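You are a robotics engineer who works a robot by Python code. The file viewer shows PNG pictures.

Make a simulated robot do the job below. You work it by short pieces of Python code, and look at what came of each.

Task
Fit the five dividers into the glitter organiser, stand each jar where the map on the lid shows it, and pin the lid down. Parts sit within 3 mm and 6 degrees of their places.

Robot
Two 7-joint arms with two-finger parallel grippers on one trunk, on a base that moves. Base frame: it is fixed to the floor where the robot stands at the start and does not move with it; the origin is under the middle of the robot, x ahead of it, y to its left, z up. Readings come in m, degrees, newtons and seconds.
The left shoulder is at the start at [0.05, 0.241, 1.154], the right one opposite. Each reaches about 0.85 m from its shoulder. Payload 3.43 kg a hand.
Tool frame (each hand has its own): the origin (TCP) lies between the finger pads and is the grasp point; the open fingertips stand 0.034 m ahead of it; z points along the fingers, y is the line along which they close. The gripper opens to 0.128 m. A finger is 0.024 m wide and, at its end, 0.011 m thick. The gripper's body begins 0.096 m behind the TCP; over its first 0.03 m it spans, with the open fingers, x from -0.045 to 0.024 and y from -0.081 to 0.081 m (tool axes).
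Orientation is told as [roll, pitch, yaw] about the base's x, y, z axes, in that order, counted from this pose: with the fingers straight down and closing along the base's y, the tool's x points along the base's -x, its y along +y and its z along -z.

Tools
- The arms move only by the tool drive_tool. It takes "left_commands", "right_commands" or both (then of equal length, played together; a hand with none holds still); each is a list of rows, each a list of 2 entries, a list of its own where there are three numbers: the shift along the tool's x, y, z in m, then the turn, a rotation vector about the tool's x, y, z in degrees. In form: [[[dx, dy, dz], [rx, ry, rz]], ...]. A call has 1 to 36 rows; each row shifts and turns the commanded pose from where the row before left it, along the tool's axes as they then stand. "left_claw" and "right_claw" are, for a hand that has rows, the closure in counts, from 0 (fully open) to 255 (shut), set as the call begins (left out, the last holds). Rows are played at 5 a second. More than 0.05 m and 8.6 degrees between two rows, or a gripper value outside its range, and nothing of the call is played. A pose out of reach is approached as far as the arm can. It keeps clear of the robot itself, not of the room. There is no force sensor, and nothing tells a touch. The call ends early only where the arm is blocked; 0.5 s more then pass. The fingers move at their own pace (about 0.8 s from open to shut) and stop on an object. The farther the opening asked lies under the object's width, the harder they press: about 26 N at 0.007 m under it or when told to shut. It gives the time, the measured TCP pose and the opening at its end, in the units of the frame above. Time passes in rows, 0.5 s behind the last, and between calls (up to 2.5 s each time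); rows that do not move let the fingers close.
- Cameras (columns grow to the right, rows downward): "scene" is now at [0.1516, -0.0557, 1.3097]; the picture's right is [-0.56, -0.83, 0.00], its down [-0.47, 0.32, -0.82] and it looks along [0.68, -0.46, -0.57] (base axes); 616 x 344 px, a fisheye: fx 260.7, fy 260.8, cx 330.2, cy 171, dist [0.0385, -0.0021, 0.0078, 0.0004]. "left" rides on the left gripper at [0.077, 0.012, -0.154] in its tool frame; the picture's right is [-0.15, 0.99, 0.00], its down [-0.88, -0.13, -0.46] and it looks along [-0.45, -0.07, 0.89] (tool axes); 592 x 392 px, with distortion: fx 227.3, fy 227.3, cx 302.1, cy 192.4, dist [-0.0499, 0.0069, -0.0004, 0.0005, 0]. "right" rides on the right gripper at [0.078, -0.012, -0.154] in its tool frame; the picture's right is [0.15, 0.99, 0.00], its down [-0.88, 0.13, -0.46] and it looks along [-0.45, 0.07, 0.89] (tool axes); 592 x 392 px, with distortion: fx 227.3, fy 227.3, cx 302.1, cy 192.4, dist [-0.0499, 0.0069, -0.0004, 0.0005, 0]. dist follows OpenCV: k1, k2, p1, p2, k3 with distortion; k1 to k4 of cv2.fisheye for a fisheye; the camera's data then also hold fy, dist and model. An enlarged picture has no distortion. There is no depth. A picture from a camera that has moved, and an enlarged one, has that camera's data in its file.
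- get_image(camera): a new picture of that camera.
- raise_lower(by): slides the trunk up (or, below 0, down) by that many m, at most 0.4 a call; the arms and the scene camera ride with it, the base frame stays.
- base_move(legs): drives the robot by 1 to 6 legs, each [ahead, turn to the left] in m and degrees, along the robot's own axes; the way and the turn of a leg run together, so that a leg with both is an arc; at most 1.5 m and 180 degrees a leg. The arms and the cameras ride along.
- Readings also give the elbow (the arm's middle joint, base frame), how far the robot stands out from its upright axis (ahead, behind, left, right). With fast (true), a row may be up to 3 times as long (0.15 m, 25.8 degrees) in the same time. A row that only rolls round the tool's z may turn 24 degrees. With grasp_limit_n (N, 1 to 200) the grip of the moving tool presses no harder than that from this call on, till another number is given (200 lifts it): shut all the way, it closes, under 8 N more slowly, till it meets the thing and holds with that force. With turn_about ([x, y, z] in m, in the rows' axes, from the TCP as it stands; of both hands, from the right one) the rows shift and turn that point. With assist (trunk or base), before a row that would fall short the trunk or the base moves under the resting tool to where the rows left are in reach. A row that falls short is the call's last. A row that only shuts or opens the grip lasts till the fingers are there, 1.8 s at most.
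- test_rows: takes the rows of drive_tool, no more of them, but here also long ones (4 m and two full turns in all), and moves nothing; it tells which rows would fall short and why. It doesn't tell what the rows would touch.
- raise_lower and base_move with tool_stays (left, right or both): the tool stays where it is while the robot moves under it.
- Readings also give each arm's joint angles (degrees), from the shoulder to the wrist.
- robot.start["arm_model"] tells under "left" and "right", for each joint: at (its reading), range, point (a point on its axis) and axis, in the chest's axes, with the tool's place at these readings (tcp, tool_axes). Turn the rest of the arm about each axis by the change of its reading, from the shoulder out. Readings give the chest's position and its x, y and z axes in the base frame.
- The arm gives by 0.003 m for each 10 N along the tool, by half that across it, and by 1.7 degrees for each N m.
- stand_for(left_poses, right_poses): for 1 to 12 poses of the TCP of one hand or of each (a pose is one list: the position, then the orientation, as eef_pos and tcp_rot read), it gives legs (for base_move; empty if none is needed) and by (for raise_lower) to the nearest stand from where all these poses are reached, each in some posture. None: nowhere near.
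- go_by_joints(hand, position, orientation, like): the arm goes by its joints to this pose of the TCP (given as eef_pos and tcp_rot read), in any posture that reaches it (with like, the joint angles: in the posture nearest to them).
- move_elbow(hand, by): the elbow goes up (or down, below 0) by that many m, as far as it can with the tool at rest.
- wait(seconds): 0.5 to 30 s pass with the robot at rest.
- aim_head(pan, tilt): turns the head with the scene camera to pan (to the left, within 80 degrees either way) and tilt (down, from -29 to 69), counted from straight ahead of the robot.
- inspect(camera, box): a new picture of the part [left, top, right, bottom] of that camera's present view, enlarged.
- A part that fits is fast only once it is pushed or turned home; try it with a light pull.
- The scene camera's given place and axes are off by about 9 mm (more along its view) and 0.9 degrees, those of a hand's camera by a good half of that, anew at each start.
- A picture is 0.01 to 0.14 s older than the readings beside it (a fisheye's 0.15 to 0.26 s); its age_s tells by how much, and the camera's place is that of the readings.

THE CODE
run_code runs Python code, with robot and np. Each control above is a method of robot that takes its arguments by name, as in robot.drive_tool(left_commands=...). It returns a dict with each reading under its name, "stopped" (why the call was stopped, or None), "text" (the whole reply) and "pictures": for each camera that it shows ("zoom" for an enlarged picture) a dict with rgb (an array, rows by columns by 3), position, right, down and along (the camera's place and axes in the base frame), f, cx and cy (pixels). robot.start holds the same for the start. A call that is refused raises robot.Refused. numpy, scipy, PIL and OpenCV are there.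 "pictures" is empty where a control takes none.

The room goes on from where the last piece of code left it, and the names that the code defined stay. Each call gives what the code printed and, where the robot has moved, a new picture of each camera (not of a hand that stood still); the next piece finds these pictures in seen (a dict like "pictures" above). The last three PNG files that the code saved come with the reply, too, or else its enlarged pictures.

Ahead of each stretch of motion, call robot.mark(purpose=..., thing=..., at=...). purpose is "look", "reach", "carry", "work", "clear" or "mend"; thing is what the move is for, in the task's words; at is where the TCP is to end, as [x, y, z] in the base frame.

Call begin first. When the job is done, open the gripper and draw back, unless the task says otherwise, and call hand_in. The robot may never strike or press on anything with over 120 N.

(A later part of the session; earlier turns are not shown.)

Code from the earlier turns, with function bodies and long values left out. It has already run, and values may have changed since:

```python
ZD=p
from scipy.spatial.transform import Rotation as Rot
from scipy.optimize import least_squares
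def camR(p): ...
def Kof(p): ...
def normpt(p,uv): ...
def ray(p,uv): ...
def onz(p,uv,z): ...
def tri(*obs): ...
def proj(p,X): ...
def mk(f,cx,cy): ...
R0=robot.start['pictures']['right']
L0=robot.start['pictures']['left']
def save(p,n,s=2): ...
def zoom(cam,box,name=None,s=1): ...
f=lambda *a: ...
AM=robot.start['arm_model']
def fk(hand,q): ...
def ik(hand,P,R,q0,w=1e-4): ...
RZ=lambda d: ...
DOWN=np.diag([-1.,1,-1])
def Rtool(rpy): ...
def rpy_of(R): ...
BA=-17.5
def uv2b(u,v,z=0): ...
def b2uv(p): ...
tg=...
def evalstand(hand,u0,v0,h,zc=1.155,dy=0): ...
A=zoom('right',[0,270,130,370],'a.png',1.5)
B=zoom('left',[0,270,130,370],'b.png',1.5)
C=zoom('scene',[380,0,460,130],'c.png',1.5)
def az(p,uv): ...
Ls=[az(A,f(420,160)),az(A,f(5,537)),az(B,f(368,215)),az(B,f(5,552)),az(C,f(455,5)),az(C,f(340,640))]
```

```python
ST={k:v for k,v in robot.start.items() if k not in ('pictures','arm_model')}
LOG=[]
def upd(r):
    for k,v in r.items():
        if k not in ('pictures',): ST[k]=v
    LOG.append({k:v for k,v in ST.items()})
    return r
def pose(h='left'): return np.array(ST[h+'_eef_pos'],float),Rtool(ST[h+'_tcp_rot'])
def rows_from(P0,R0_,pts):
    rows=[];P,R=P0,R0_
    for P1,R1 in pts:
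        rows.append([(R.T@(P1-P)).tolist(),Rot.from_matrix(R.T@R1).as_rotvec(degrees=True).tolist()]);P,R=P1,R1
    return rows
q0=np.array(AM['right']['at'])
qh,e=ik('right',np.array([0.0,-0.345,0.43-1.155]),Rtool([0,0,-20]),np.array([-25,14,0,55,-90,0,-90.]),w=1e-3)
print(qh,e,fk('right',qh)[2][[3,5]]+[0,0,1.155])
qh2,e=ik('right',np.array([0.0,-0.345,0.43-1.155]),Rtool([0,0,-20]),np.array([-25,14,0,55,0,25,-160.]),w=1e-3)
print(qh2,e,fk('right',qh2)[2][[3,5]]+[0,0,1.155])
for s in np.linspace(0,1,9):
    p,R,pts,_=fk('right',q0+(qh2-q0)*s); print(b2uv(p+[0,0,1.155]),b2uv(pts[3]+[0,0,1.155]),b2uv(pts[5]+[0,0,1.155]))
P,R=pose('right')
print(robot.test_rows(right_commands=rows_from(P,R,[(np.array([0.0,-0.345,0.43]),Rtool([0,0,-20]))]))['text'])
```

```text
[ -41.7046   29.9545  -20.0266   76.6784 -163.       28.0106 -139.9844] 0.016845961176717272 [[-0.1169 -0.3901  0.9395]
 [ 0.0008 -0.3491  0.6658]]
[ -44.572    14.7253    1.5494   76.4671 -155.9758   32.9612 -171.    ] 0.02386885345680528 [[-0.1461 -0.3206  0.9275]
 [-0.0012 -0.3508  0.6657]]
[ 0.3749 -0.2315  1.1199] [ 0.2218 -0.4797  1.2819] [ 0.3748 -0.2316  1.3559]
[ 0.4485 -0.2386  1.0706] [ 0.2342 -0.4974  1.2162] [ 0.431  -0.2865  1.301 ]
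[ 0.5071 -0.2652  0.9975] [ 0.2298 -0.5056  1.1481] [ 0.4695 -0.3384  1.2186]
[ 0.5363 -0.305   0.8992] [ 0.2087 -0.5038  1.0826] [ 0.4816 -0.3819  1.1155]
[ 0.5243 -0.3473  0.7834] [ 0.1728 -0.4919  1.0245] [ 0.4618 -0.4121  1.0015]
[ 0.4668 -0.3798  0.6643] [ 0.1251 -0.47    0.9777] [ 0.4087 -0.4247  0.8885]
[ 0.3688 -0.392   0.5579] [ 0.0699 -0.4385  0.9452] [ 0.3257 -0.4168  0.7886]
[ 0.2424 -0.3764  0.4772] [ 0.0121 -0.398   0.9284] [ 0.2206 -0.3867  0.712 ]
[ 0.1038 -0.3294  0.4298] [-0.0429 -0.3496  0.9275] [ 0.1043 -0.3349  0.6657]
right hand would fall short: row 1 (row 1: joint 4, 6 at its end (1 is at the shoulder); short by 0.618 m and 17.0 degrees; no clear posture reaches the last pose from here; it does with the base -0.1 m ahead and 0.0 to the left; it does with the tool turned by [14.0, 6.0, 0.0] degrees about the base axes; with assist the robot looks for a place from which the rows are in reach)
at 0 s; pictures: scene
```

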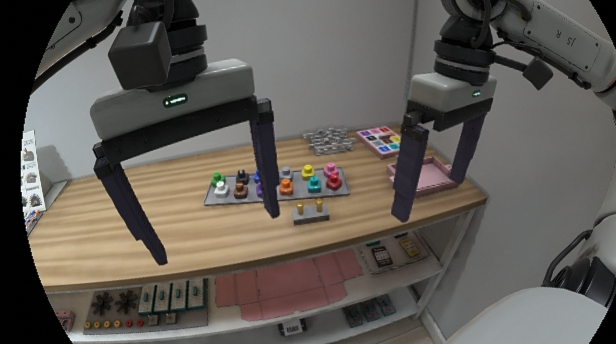

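```python
def body_pts(hand,q):
    p,R,pts,_=fk(hand,q)
    L=[(pts[3],0.065),(pts[5],0.05),(p+R@[0,0.07,-0.12],0.04),(p+R@[0,-0.07,-0.12],0.04),(p+R@[0,0.07,0.03],0.015),(p+R@[0,-0.07,0.03],0.015),(p+R@[0.085,0,-0.16],0.035)]
    return np.array([a for a,_ in L])+[0,0,1.155],np.array([b for _,b in L]),p+[0,0,1.155],R
def score(q,verbose=False):
    pe=body_pts('right',q); p0=body_pts('right',q0)[2]
    dev=0;ub=-1;vw=1;inn=-1
    for s in np.linspace(0,1,13):
        X,r,p,R=body_pts('right',q0+(q-q0)*s)
        d=pe[2]-p0;t=np.clip((p-p0)@d/(d@d),0,1);dev=max(dev,np.linalg.norm(p-p0-t*d))
        U=X@RZ(-BA).T
        m=X[:,2]-r<0.93
        if m.any(): ub=max(ub,(U[m,0]+r[m]).max())
        vw=min(vw,(U[:,1]-r).min())
    X,r,p,R=pe
    U=X@RZ(-50).T+[0.245,-0.27,0]; vf=(U[:,1]-r).min()
    inn=(X[:,1]+r).max()
    if verbose: print(np.round(q),'tcp',p,'rpy',np.round(rpy_of(R)),'dev',round(dev,3),'ub',round(ub,3),'vw',round(vw,3),'vfinal',round(vf,3),'inner',round(inn,3),'elbow',X[0])
    return 10*max(0,dev-0.17)+10*max(0,ub-0.44)+10*max(0,-0.57-vw)+10*max(0,-0.55-vf)+10*max(0,inn+0.26)+0.0005*np.abs(q-q0).sum()
from scipy.optimize import differential_evolution
b=[(-58,30),(10,60),(-60,80),(15,125),(-140,30),(-20,100),(-165,-20)]
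for seed in (0,1):
    s=differential_evolution(score,b,maxiter=25,popsize=8,seed=seed,polish=False); print(s.fun); score(s.x,True)
```

```text
0.6436087893010236
[-57.  49. -52.  59.  24.  94. -97.] tcp [-0.0881 -0.3093  0.7067] rpy [-77. -12. 131.] dev 0.108 ub 0.481 vw -0.574 vfinal -0.542 inner -0.274 elbow [-0.1215 -0.4664  1.0272]
0.7757007041609141
[ -46.   47.  -56.   57.   25.   96. -109.] tcp [-0.0278 -0.2983  0.6906] rpy [-85.   4. 132.] dev 0.092 ub 0.493 vw -0.572 vfinal -0.55 inner -0.256 elbow [-0.1035 -0.4577  0.9936]
at 0 s; pictures: none, as the robot has not moved
```

```python
P,R=pose('right')
for end,yaw in (((0.0,-0.38,0.40),0),((0.0,-0.38,0.40),-40),((0.0,-0.38,0.40),40),((-0.05,-0.37,0.37),0),((0.05,-0.36,0.37),0),((0.05,-0.40,0.45),-40)):
    t=robot.test_rows(right_commands=rows_from(P,R,[(np.array([0.26,-0.37,0.88]),Rtool([0,0,yaw*0.3])),(np.array([0.14,-0.39,0.6]),Rtool([0,0,yaw*0.7])),(np.array(end),Rtool([0,0,yaw]))]))
    print(end,yaw,t['text'])
print(t.keys())
```

```text
(0.0, -0.38, 0.4) 0 every row is in reach
(0.0, -0.38, 0.4) -40 every row is in reach
(0.0, -0.38, 0.4) 40 right hand would fall short: row 3 (row 3: joint 5, 7 at its end (1 is at the shoulder); short by 0.049 m and 3.0 degrees; another posture of the arm reaches the last pose; with assist the robot looks for a place from which the rows are in reach)
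(-0.05, -0.37, 0.37) 0 every row is in reach
(0.05, -0.36, 0.37) 0 right hand would fall short: row 3 (row 3: the arm would meet the robot's body; short by 0.02 m and 0.0 degrees; no clear posture reaches the last pose from here; it does with the base -0.1 m ahead and 0.0 to the left; with assist the robot looks for a place from which the rows are in reach)
(0.05, -0.4, 0.45) -40 every row is in reach
dict_keys(['stopped', 'text', 'every row is in reach', 'pictures'])
at 0 s; pictures: scene
```

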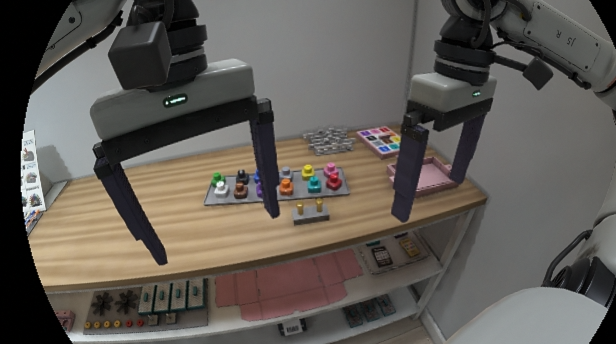

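```python
from scipy.spatial.transform import Slerp
def plan(P0,R0_,wps,blend=2.0,n=None):
    # wps: (P,R,step_m_per_row[,deg_per_row])
    Ps=[np.array(P0,float)];Rs=[R0_];T=[0.]
    for w in wps:
        P,R,v=np.array(w[0],float),w[1],w[2]; wd=w[3] if len(w)>3 else 8.0
        d=np.linalg.norm(P-Ps[-1]);a=np.degrees(Rot.from_matrix(Rs[-1].T@R).magnitude())
        T.append(T[-1]+max(d/v,a/wd,1e-3));Ps.append(P);Rs.append(R)
    T=np.array(T);Ps=np.array(Ps);sl=Slerp(T,Rot.from_matrix(Rs))
    N=int(np.ceil(T[-1]+blend-1e-6)) if n is None else n
    out=[]
    for k in range(1,N+1):
        t=k*(T[-1]+blend)/N
        ts=np.clip(np.linspace(t-blend,t,21),0,T[-1])
        P=np.array([np.interp(ts,T,Ps[:,j]).mean() for j in range(3)])
        out.append((P,sl(ts).mean().as_matrix()))
    return out
CMD={h:pose(h) for h in ('left','right')}
def show(h='left'):
    P,R=pose(h)
    print('t',ST['t'],h,'uv',b2uv(P),'rpy',ST[h+'_tcp_rot'],'open',ST[h+'_opening'],'q',ST[h+'_joint angles'],'elbow uv',b2uv(ST[h+'_elbow']),'chest z',ST['chest position'][2],'stopped',ST['stopped'])
    print('   meas-cmd (uv mm)',b2uv(P-CMD[h][0])*1000,'deg',b2uv(Rot.from_matrix(R@CMD[h][1].T).as_rotvec(degrees=True)))
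Pr,Rr=CMD['right'];Pl,Rl=CMD['left']
wr=[(np.array([0.25,-0.37,0.88]),Rtool([0,0,-10]),0.04),(np.array([0.12,-0.39,0.6]),Rtool([0,0,-24]),0.04),(np.array([-0.06,-0.37,0.39]),Rtool([0,0,-35]),0.04)]
pr=plan(Pr,Rr,wr)
Pready=RZ(50)@np.array([0.67-0.245,-0.44+0.27,0])+[0,0,1.06]
pl=plan(Pl,Rl,[(Pready,Rtool([0,0,140]),0.04)],n=len(pr))
rr,rl=rows_from(Pr,Rr,pr),rows_from(Pl,Rl,pl)
print(len(rr),Pready)
t=robot.test_rows(left_commands=rl,right_commands=rr);print(t['text'])
if t.get('every row is in reach') or 'every row is in reach' in t['text']:
    robot.mark(purpose='reach',thing='dividers (ready the left hand, rest the right arm clear of the wall)',at=Pready.tolist())
    r=upd(robot.drive_tool(left_commands=rl,right_commands=rr))
    CMD['right']=pr[-1];CMD['left']=pl[-1]
    show('left');show('right');print(r['text'])
```

```text
23 [0.4034 0.2163 1.06  ]
every row is in reach
t 5.1 left uv [0.3202 0.3283 1.0593] rpy [0.0, 0.2, 139.9] open 0.1281 q [126.2, 48.8, -107.9, 110.2, -64.9, 91.5, 17.9] elbow uv [0.0811 0.5106 1.2776] chest z 1.1553 stopped None
   meas-cmd (uv mm) [ 0.504   0.6884 -0.7   ] deg [-0.0767 -0.1847 -0.1   ]
t 5.1 right uv [ 0.0511 -0.3686  0.3908] rpy [0.3, -0.1, -34.7] open 0.1277 q [-40.5, 20.9, -11.1, 57.5, -147.5, 15.3, -154.6] elbow uv [-0.0141 -0.3679  0.9215] chest z 1.1553 stopped None
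   meas-cmd (uv mm) [-2.935  2.325  0.8  ] deg [ 0.2565 -0.1849  0.3003]
t: 5.1
left_eef_pos: [0.4041, 0.2168, 1.0593]
left_tcp_rot: [0.0, 0.2, 139.9]
left_opening: 0.1281
left_joint angles: [126.2, 48.8, -107.9, 110.2, -64.9, 91.5, 17.9]
left_elbow: [0.2309, 0.4626, 1.2776]
right_eef_pos: [-0.0621, -0.3669, 0.3908]
right_tcp_rot: [0.3, -0.1, -34.7]
right_opening: 0.1277
right_joint angles: [-40.5, 20.9, -11.1, 57.5, -147.5, 15.3, -154.6]
right_elbow: [-0.1241, -0.3466, 0.9215]
left joints allow a turn about the tool's z of: [190.0, -170.0]
right joints allow a turn about the tool's z of: [110.0, -50.0]
trunk travel left (down, up): [-0.325, 0.076]
robot x, y, heading: [-0.001, -0.0015, 0.3]
stands out: [0.478, 0.28, 0.529, 0.441]
chest position: [0.0002, -0.0008, 1.1553]
chest axes: [[1.0, 0.0, 0.0], [0.0, 1.0, -0.0001], [0.0, 0.0001, 1.0]]
head pan, tilt: [-34.4, 34.6]
at 5 s; pictures: scene, right, left
```

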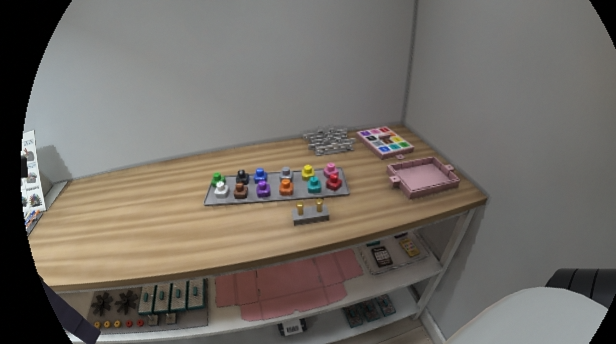

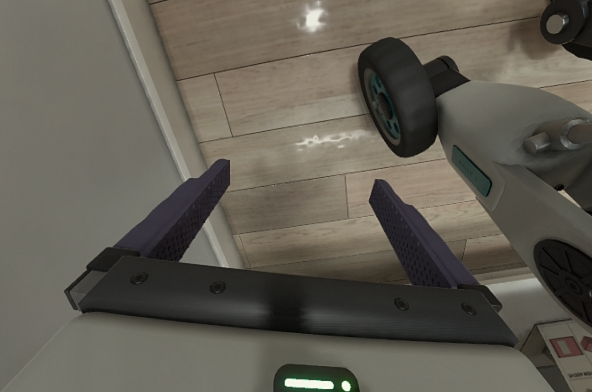

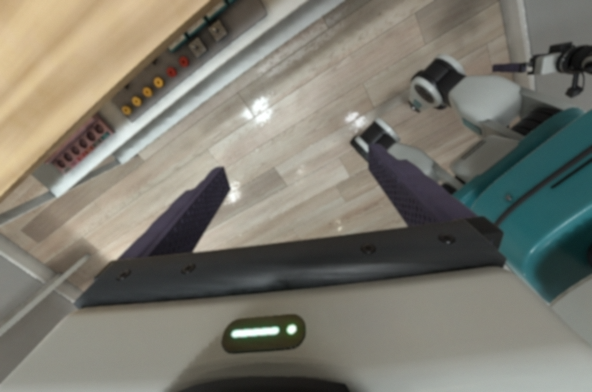

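```python
L1=seen['left'];R1=seen['right'];S1=seen['scene']
for z in (0.82,0.84):
    print('edge',[b2uv(onz(L1,q,z)) for q in ((30,172),(140,56),(205,3))])
print('shelf',[b2uv(onz(L1,q,0.5)) for q in ((60,192),(265,22))],[b2uv(onz(L1,q,0.15)) for q in ((125,163),(335,3))])
print('wall foot',[b2uv(onz(R1,q,0.0)) for q in ((151,5),(245,265))],'shelf',[b2uv(onz(R1,q,0.15)) for q in ((490,280),(545,273))])
V0={}
V0['org']=zoom('scene',[382,142,466,204],'a.png',1.5)
V0['lid']=zoom('scene',[352,118,420,168],'b.png',1.5)
V0['rack']=zoom('scene',[298,115,358,160])
V0['tray']=zoom('scene',[198,155,356,230],'c.png',1.5)
V0['trayR']=zoom('scene',[275,155,356,230])
V0['trayL']=zoom('scene',[198,155,280,215])
```

```text
edge [array([0.5324, 0.8301, 0.82  ]), array([0.5456, 0.4837, 0.82  ]), array([0.5418, 0.3544, 0.82  ])]
edge [array([0.525 , 0.8026, 0.84  ]), array([0.5376, 0.4737, 0.84  ]), array([0.5339, 0.3511, 0.84  ])]
shelf [array([0.5417, 1.2462, 0.5   ]), array([0.5523, 0.3017, 0.5   ])] [array([0.5303, 1.251 , 0.15  ]), array([0.547 , 0.0474, 0.15  ])]
wall foot [array([-0.2038, -0.6272,  0.    ]), array([ 0.4829, -0.6225,  0.    ])] shelf [array([0.499 , 0.0507, 0.15  ]), array([0.5024, 0.1955, 0.15  ])]
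at 5 s; pictures: a.png, b.png, c.png
```

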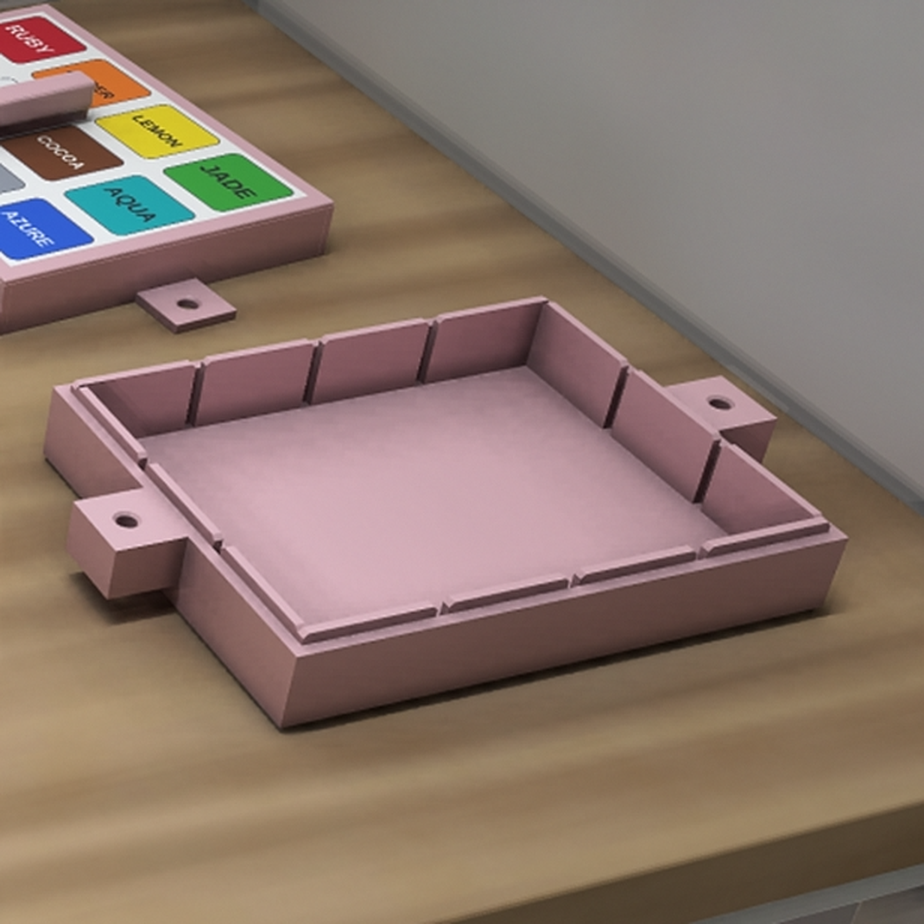

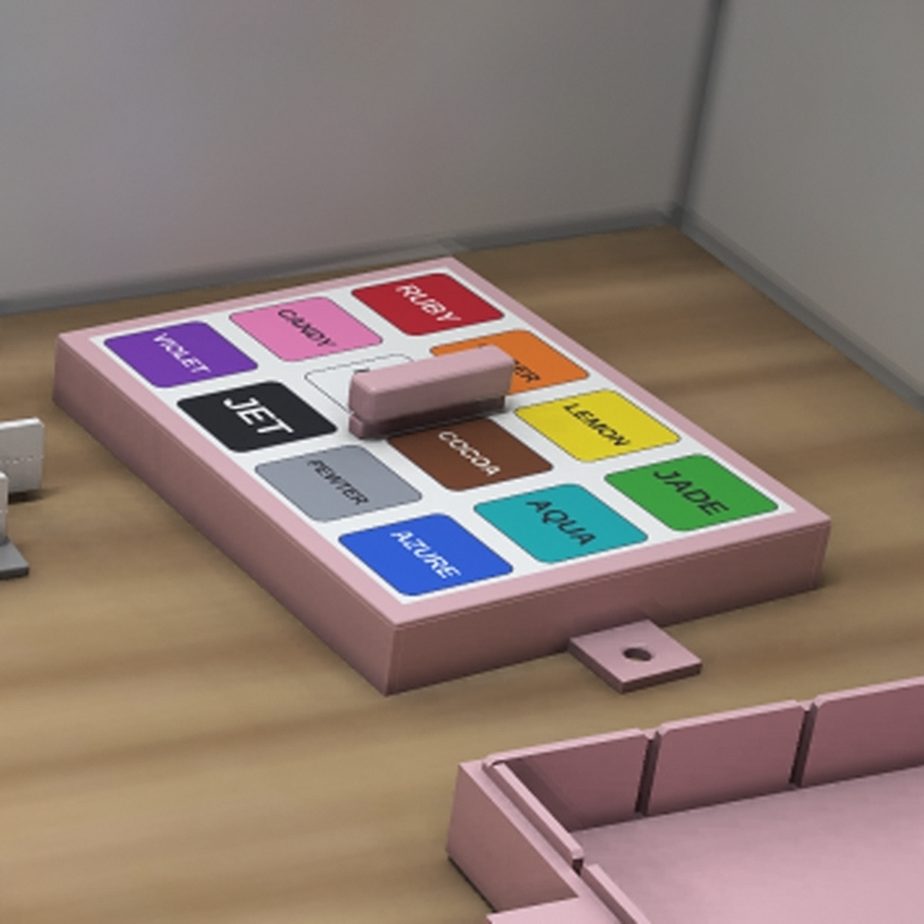

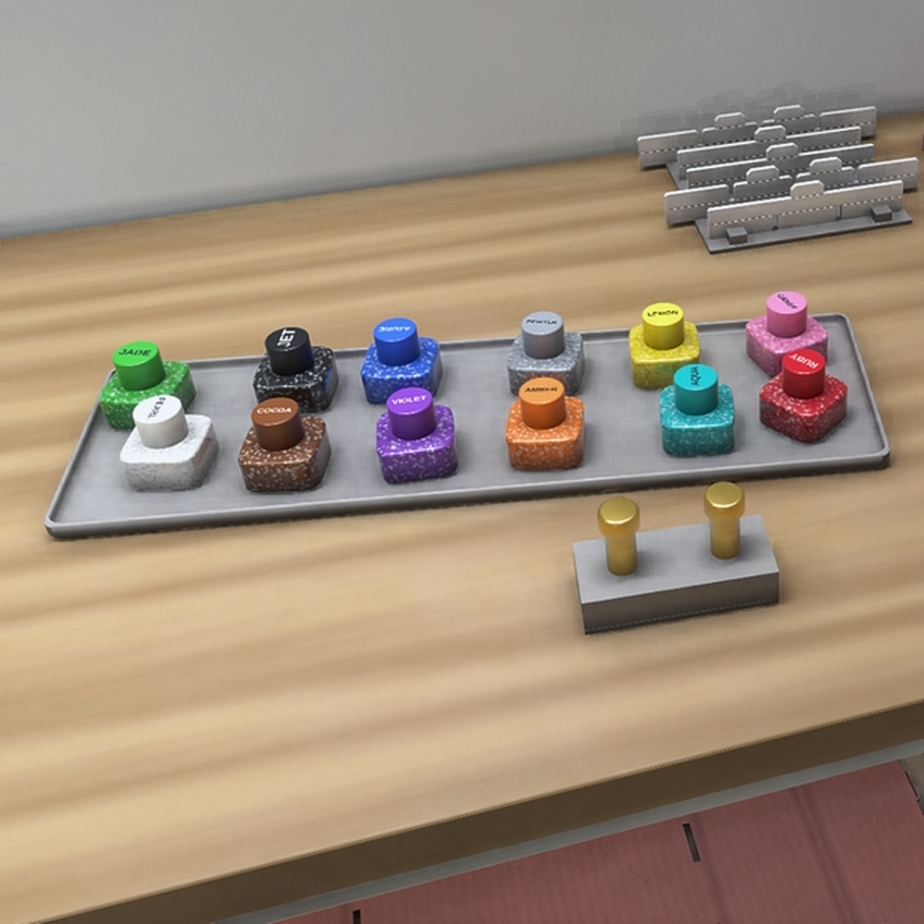

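```python
robot.mark(purpose='reach',thing='dividers and organiser (drive to the working stand)',at=uv2b(0.67,-0.44,1.06).tolist())
r=upd(robot.base_move(legs=[[0,-64],[0.25,-2]]))
print(r['text'])
r=upd(robot.aim_head(pan=48,tilt=44))
print(ST['robot x, y, heading'],b2uv(ST['robot x, y, heading'][:2]+[0]),ST['robot x, y, heading'][2]-BA);show()
```

```text
t: 10.0
left_eef_pos: [0.4711, -0.5057, 1.0611]
left_tcp_rot: [0.0, 0.1, 73.9]
left_opening: 0.1281
left_joint angles: [126.2, 48.7, -107.8, 110.2, -64.9, 91.6, 17.8]
left_elbow: [0.6239, -0.2453, 1.2807]
right_eef_pos: [-0.253, -0.3204, 0.3912]
right_tcp_rot: [0.2, 0.0, -101.0]
right_opening: 0.1277
right_joint angles: [-40.6, 20.9, -10.9, 57.6, -147.4, 15.6, -154.3]
right_elbow: [-0.2626, -0.2578, 0.9207]
trunk travel left (down, up): [-0.325, 0.076]
robot x, y, heading: [0.1086, -0.2273, -65.6]
stands out: [0.478, 0.28, 0.529, 0.442]
chest position: [0.1073, -0.225, 1.1543]
chest axes: [[0.4112, -0.9115, -0.0003], [0.9115, 0.4112, -0.0001], [0.0002, -0.0002, 1.0]]
head pan, tilt: [-34.4, 34.6]
[0.1088, -0.2278, -65.6] [ 0.1723 -0.1845  0.    ] -48.099999999999994
t 11.9 left uv [ 0.6017 -0.341   1.0613] rpy [0.0, 0.2, 73.9] open 0.1281 q [126.2, 48.7, -107.8, 110.2, -64.9, 91.6, 17.8] elbow uv [ 0.6698 -0.0498  1.2757] chest z 1.1543 stopped None
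   meas-cmd (uv mm) [ 281.974  -668.5461    1.3   ] deg [ -0.1744  -0.1197 -66.0999]
at 12 s; pictures: scene, right, left
```

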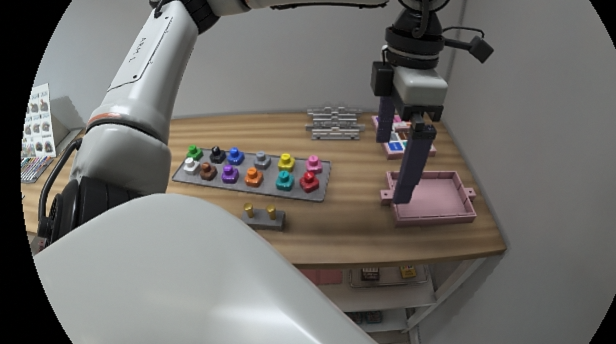

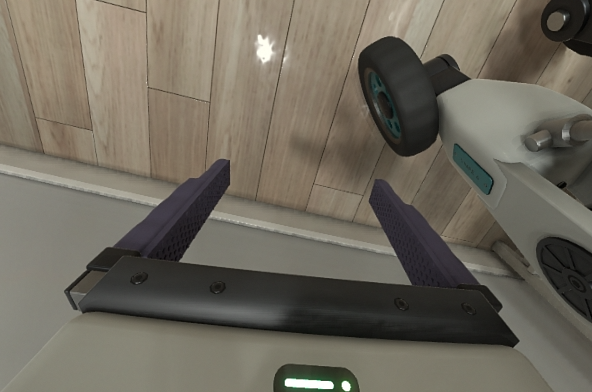

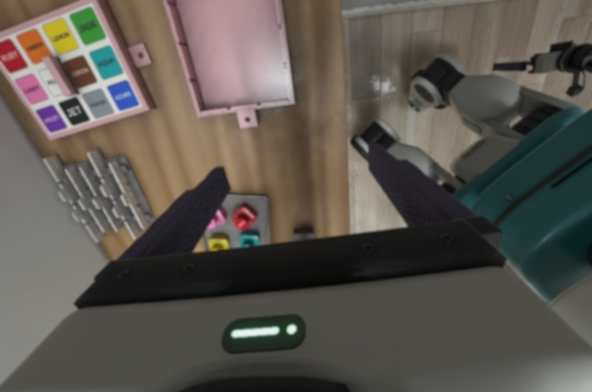

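```python
L2=seen['left'];S2=seen['scene'];R2=seen['right']
print({k:v for k,v in S2.items() if k!='rgb'})
V1={}
V1['org']=zoom('scene',[378,155,480,240],'a.png',1.5)
V1['rack']=zoom('scene',[298,98,372,148],'b.png',1.5)
V1['trayR']=zoom('scene',[240,145,335,235])
V1['trayL']=zoom('scene',[168,135,268,205])
V1['lid']=zoom('scene',[365,105,445,165])
W1={}
W1['rack']=zoom('left',[30,140,170,250],'c.png',1.5)
W1['lid']=zoom('left',[0,0,170,145])
W1['org']=zoom('left',[150,0,320,135])
W1['jar']=zoom('left',[190,175,320,255])
for z in (0.82,0.84): print([b2uv(onz(L2,q,z)) for q in ((342,5),(346,120),(349,230))])
print(b2uv(onz(L2,(353,141),0.45)),b2uv(onz(L2,(349,141),0.45)))
```

```text
{'position': array([ 0.2232, -0.3184,  1.2945]), 'right': array([-0.3059, -0.9521,  0.    ]), 'down': array([-0.6614,  0.2125, -0.7193]), 'along': array([ 0.6848, -0.22  , -0.6947]), 'f': 260.7, 'cx': 330.2, 'cy': 171.0, 'fy': 260.8, 'dist': array([ 0.0385, -0.0021,  0.0078,  0.0004]), 'model': 'fisheye', 'age_s': 0.183}
[array([ 0.5263, -0.5055,  0.82  ]), array([ 0.5273, -0.3462,  0.82  ]), array([ 0.5284, -0.118 ,  0.82  ])]
[array([ 0.5297, -0.5011,  0.84  ]), array([ 0.5306, -0.3498,  0.84  ]), array([ 0.5316, -0.1332,  0.84  ])]
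[ 0.4443 -0.2063  0.45  ] [ 0.4579 -0.2079  0.45  ]
at 12 s; pictures: a.png, b.png, c.png
```

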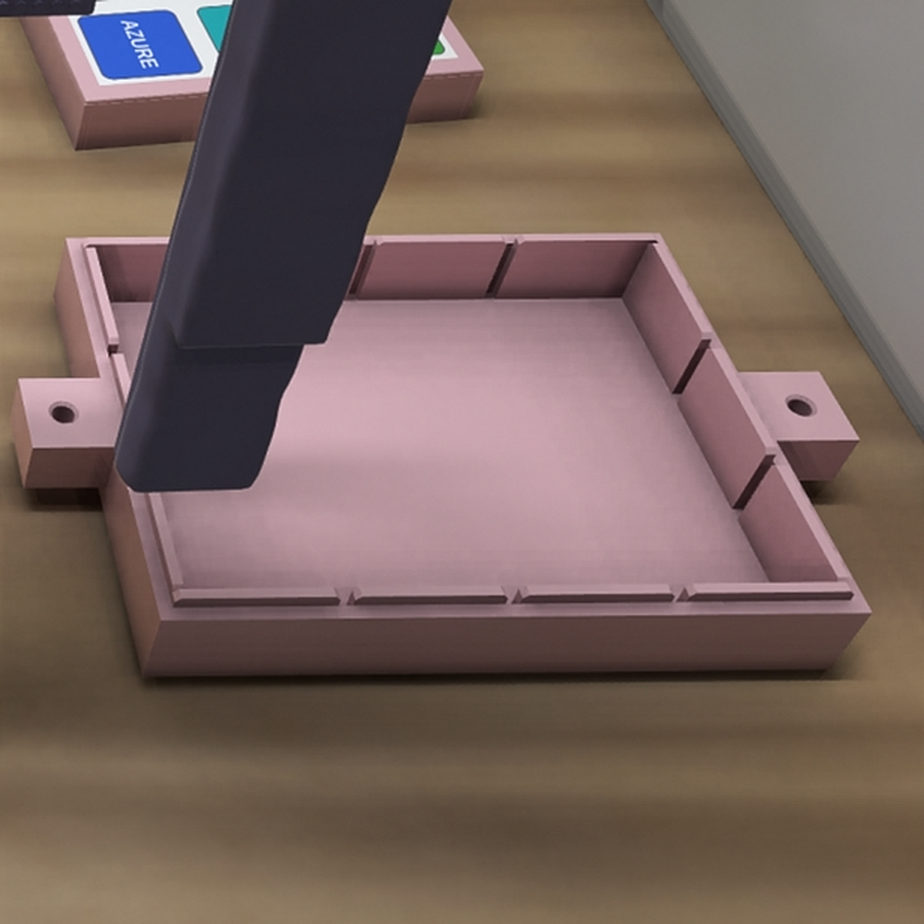

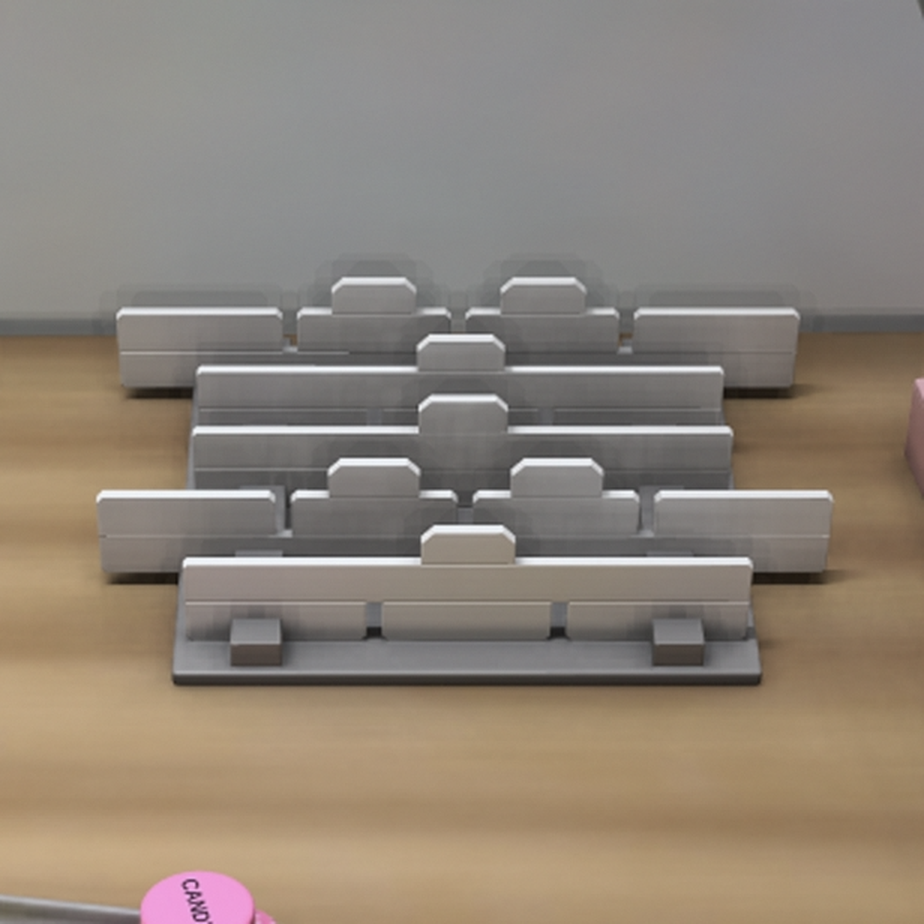

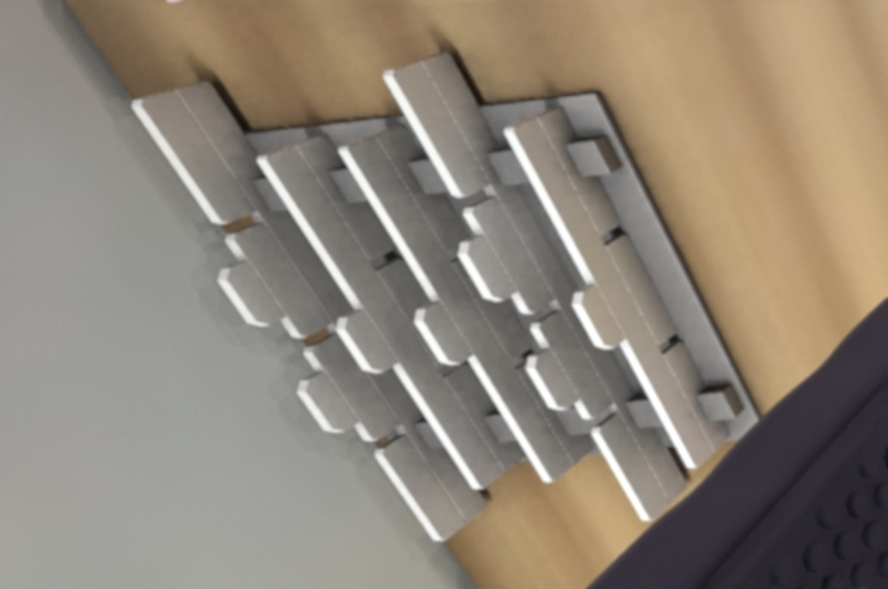

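```python
save(W1['org'],'a.png',1.5);save(W1['lid'],'b.png',1.5);save(V1['trayR'],'c.png',1.5)
```

```text
at 12 s; pictures: a.png, b.png, c.png
```

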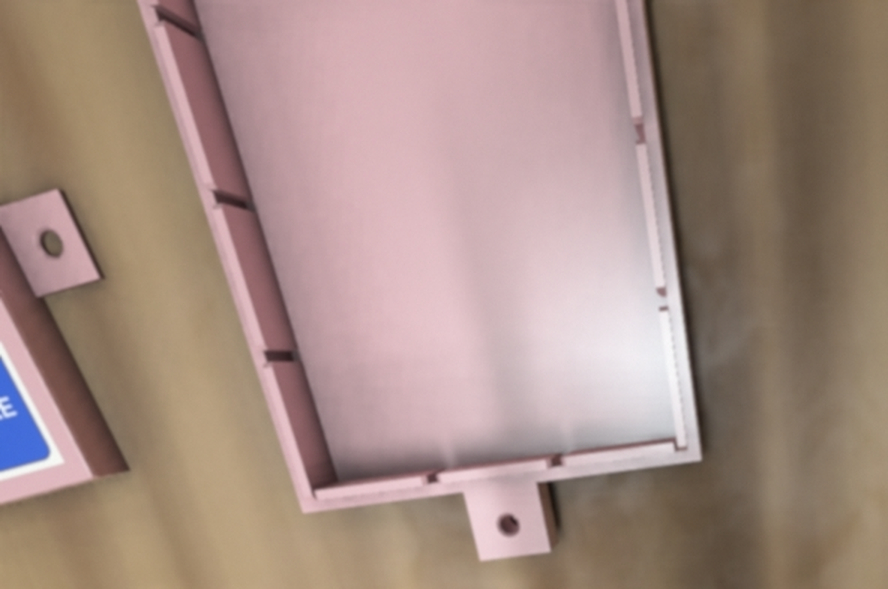

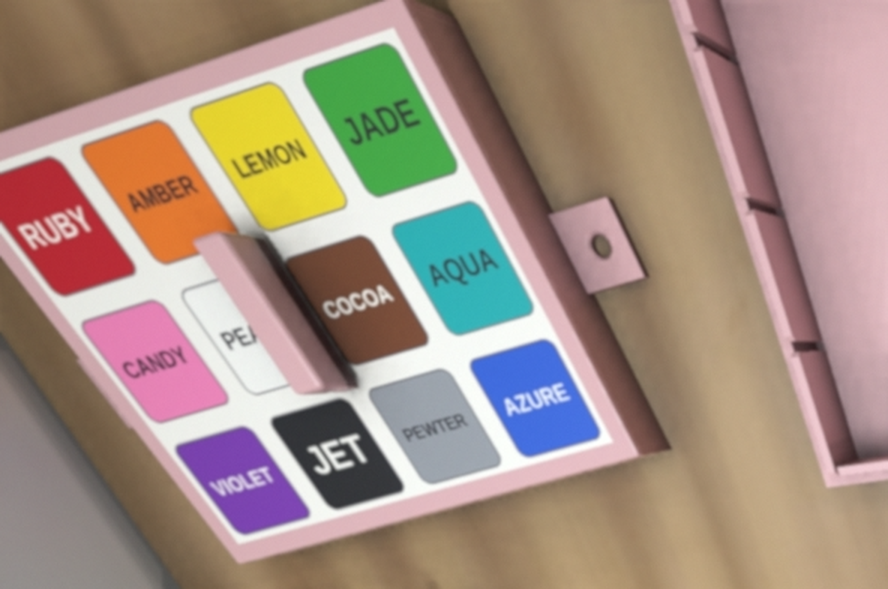

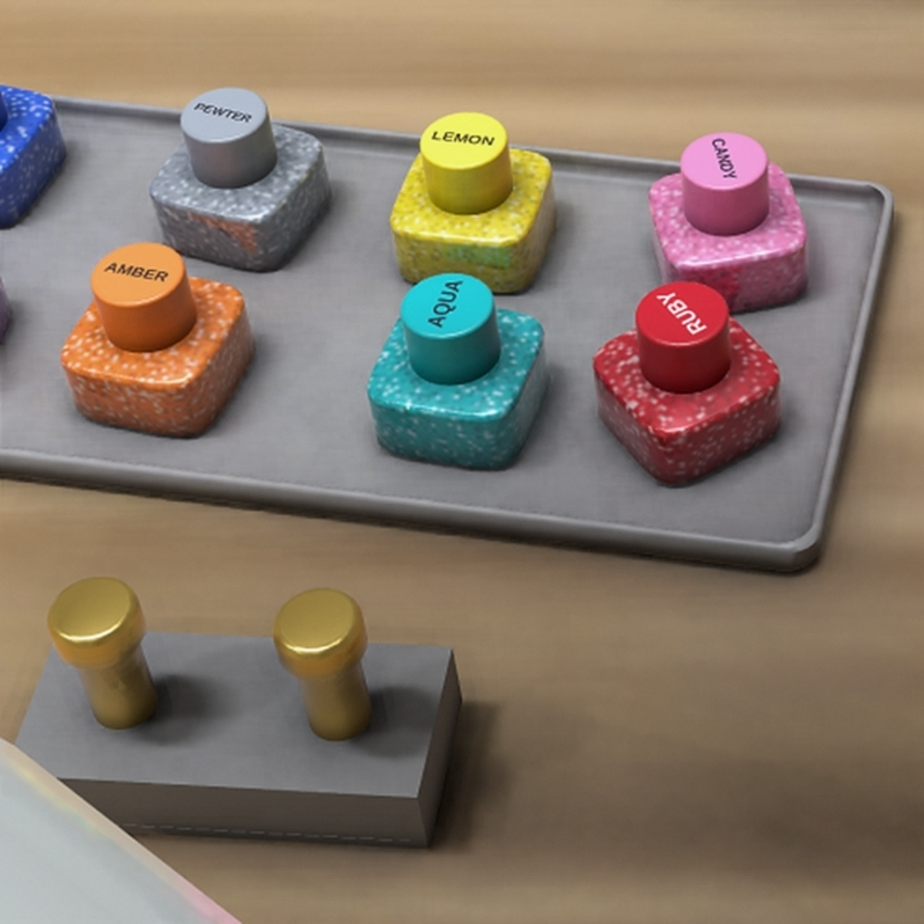

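```python
r=upd(robot.base_move(legs=[[0.11,-2]]))
print(r['stopped'],ST['robot x, y, heading'],b2uv(ST['robot x, y, heading'][:2]+[0]),ST['robot x, y, heading'][2]-BA,ST['stands out'])
CMD={h:pose(h) for h in ('left','right')};show()
```

```text
None [0.1492, -0.331, -68.1] [ 0.2418 -0.2708  0.    ] -50.599999999999994 [0.478, 0.28, 0.529, 0.442]
t 13.4 left uv [ 0.6672 -0.4397  1.0597] rpy [0.0, 0.0, 72.0] open 0.1281 q [126.2, 48.7, -107.8, 110.2, -64.9, 91.6, 17.8] elbow uv [ 0.7439 -0.1476  1.2772] chest z 1.1543 stopped None
   meas-cmd (uv mm) [0. 0. 0.] deg [0. 0. 0.]
at 13 s; pictures: scene, right, left
```

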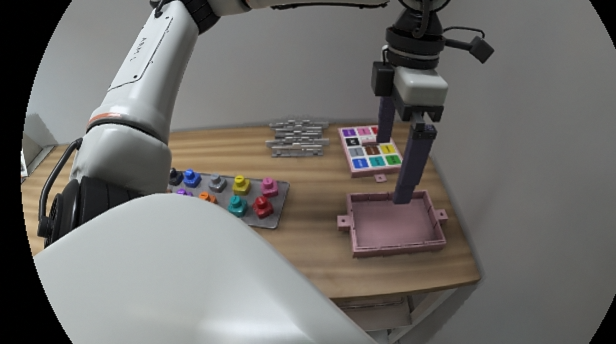

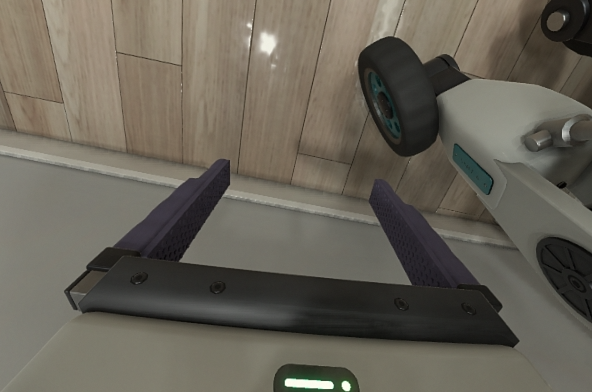

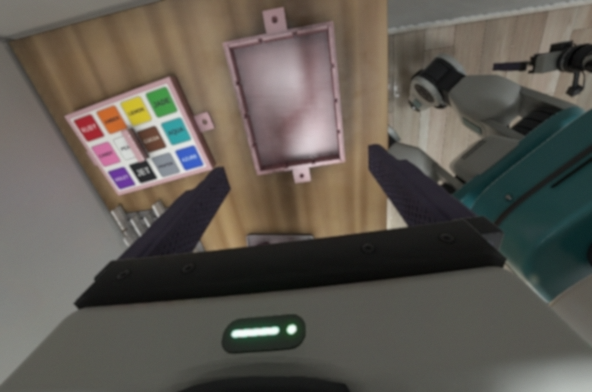

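```python
L3=seen['left'];S3=seen['scene']
V2={};W2={}
V2['org']=zoom('scene',[332,175,452,270],'a.png',1.5)
V2['rack']=zoom('scene',[260,108,336,168],'b.png',1.5)
V2['lid']=zoom('scene',[330,112,415,190],'c.png',1.5)
V2['trayR']=zoom('scene',[195,160,295,235])
W2['org']=zoom('left',[205,2,365,190])
W2['orgA']=zoom('left',[215,2,350,95])
W2['orgB']=zoom('left',[225,100,360,190])
W2['lid']=zoom('left',[60,70,220,200])
W2['corner']=zoom('left',[0,0,120,90])
W2['rack']=zoom('left',[90,185,200,260])
W2['f1']=zoom('left',[160,150,260,220])
W2['f2']=zoom('left',[350,130,450,200])
ST3=dict(ST)
```

```text
at 13 s; pictures: a.png, b.png, c.png
```

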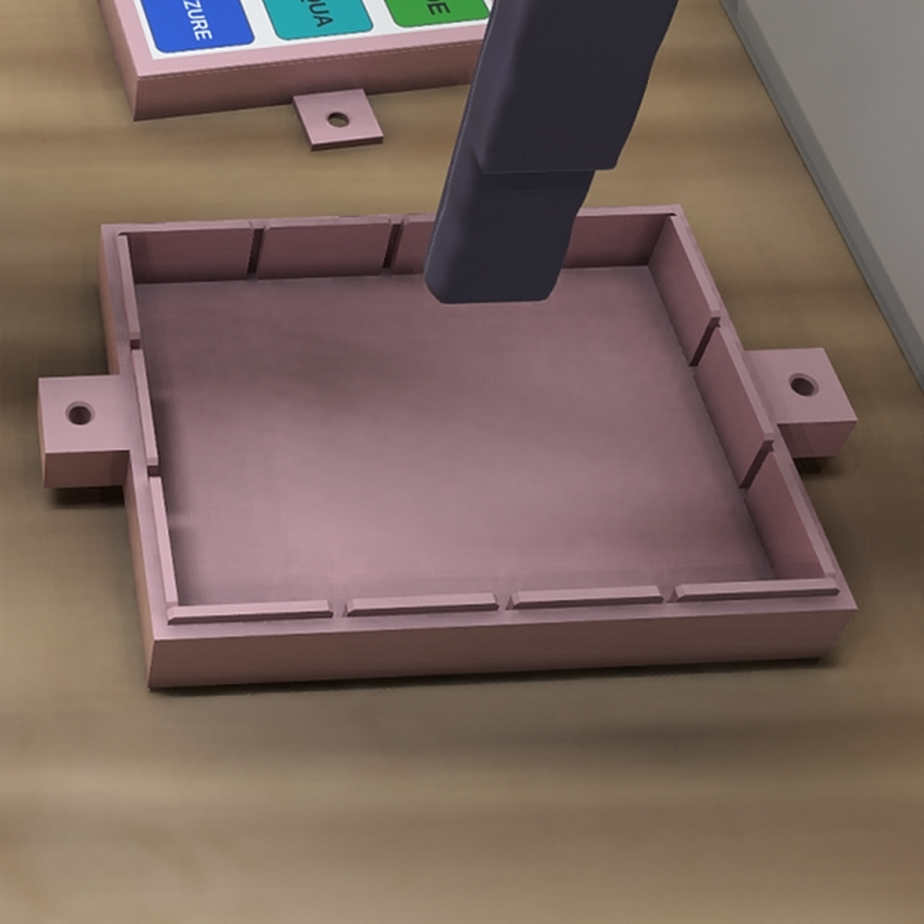

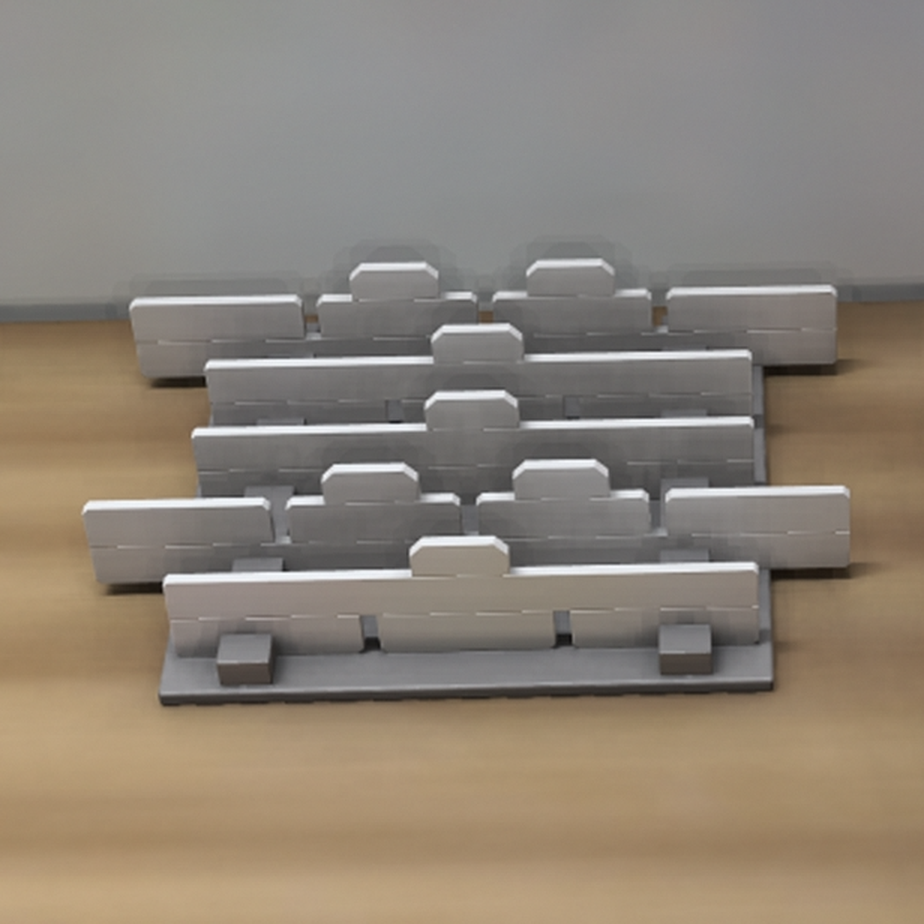

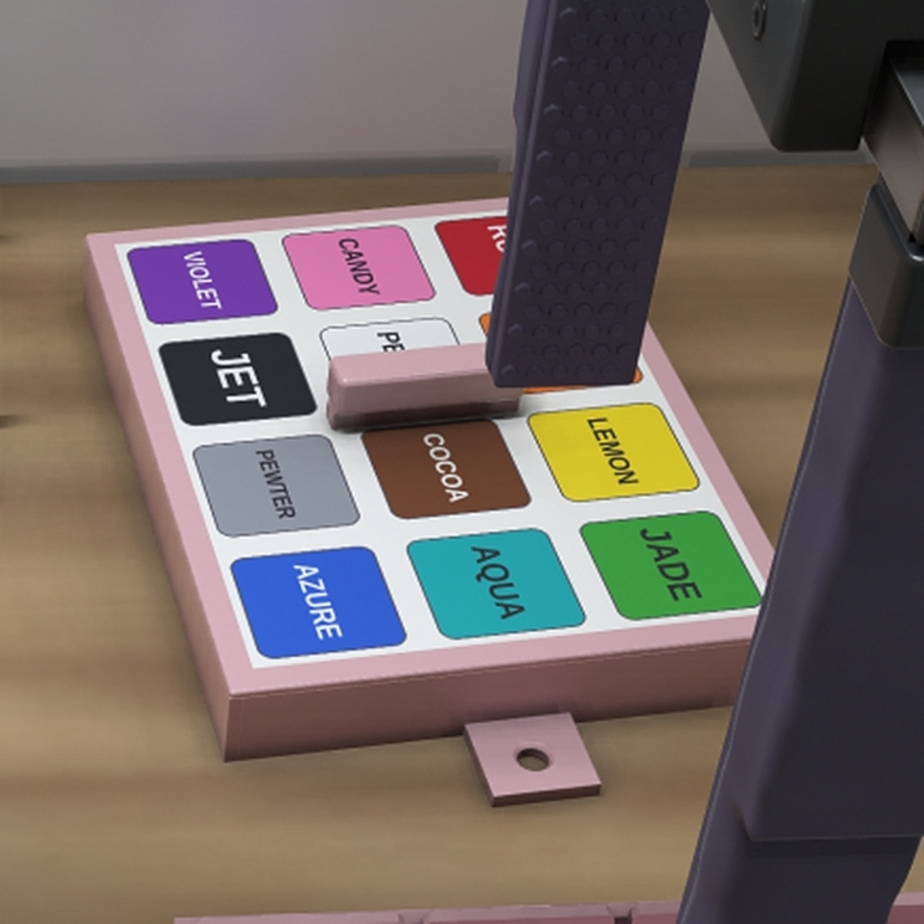

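```python
save(W2['orgA'],'a.png',1.5);save(W2['orgB'],'b.png',1.5);save(W2['lid'],'c.png',1.5)
```

```text
at 13 s; pictures: a.png, b.png, c.png
```

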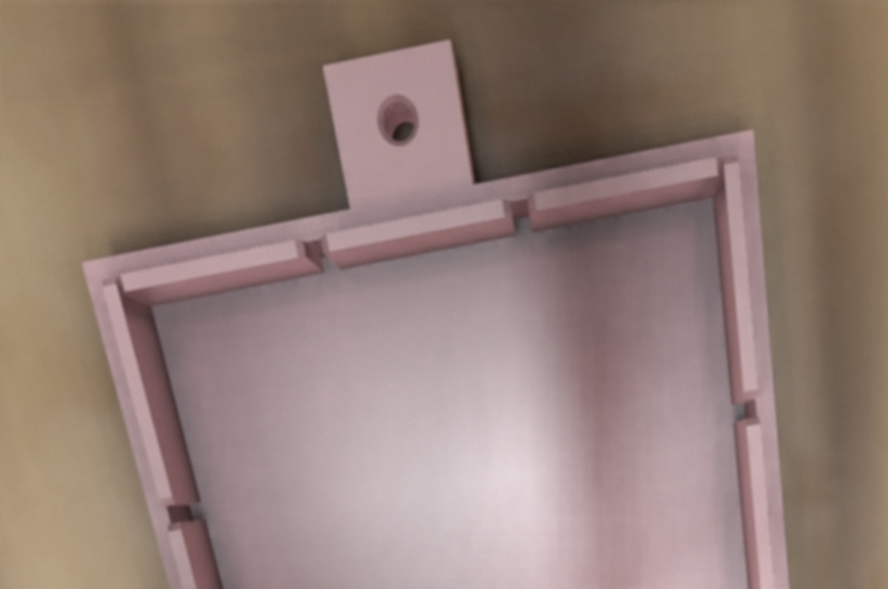

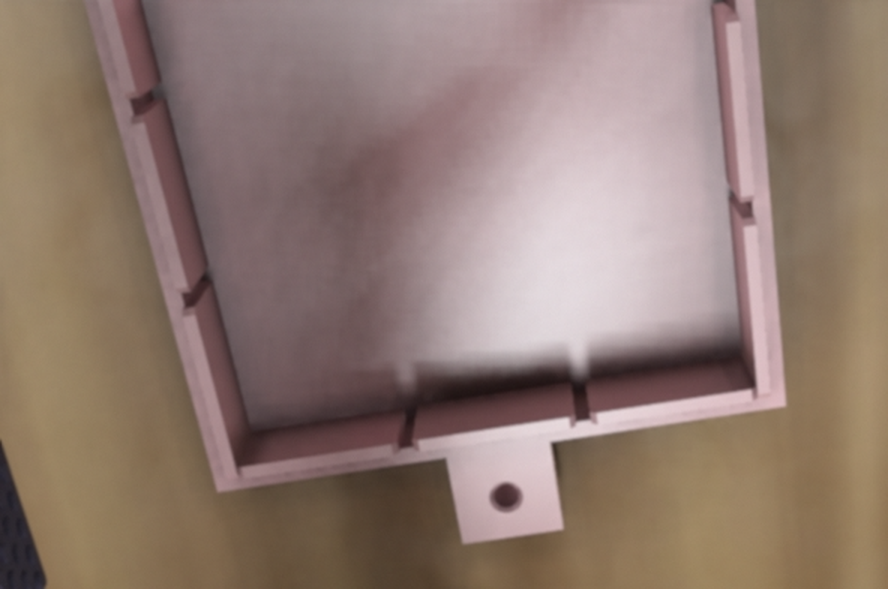

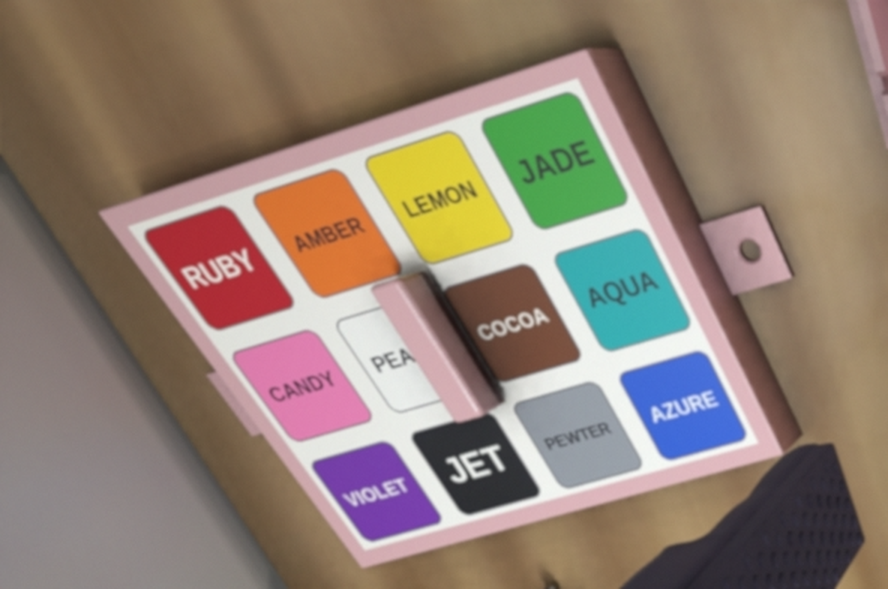

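```python
save(W2['corner'],'a.png',1.5);save(W2['f1'],'b.png',1.5);save(W2['f2'],'c.png',1.5)
```

```text
at 13 s; pictures: a.png, b.png, c.png
```

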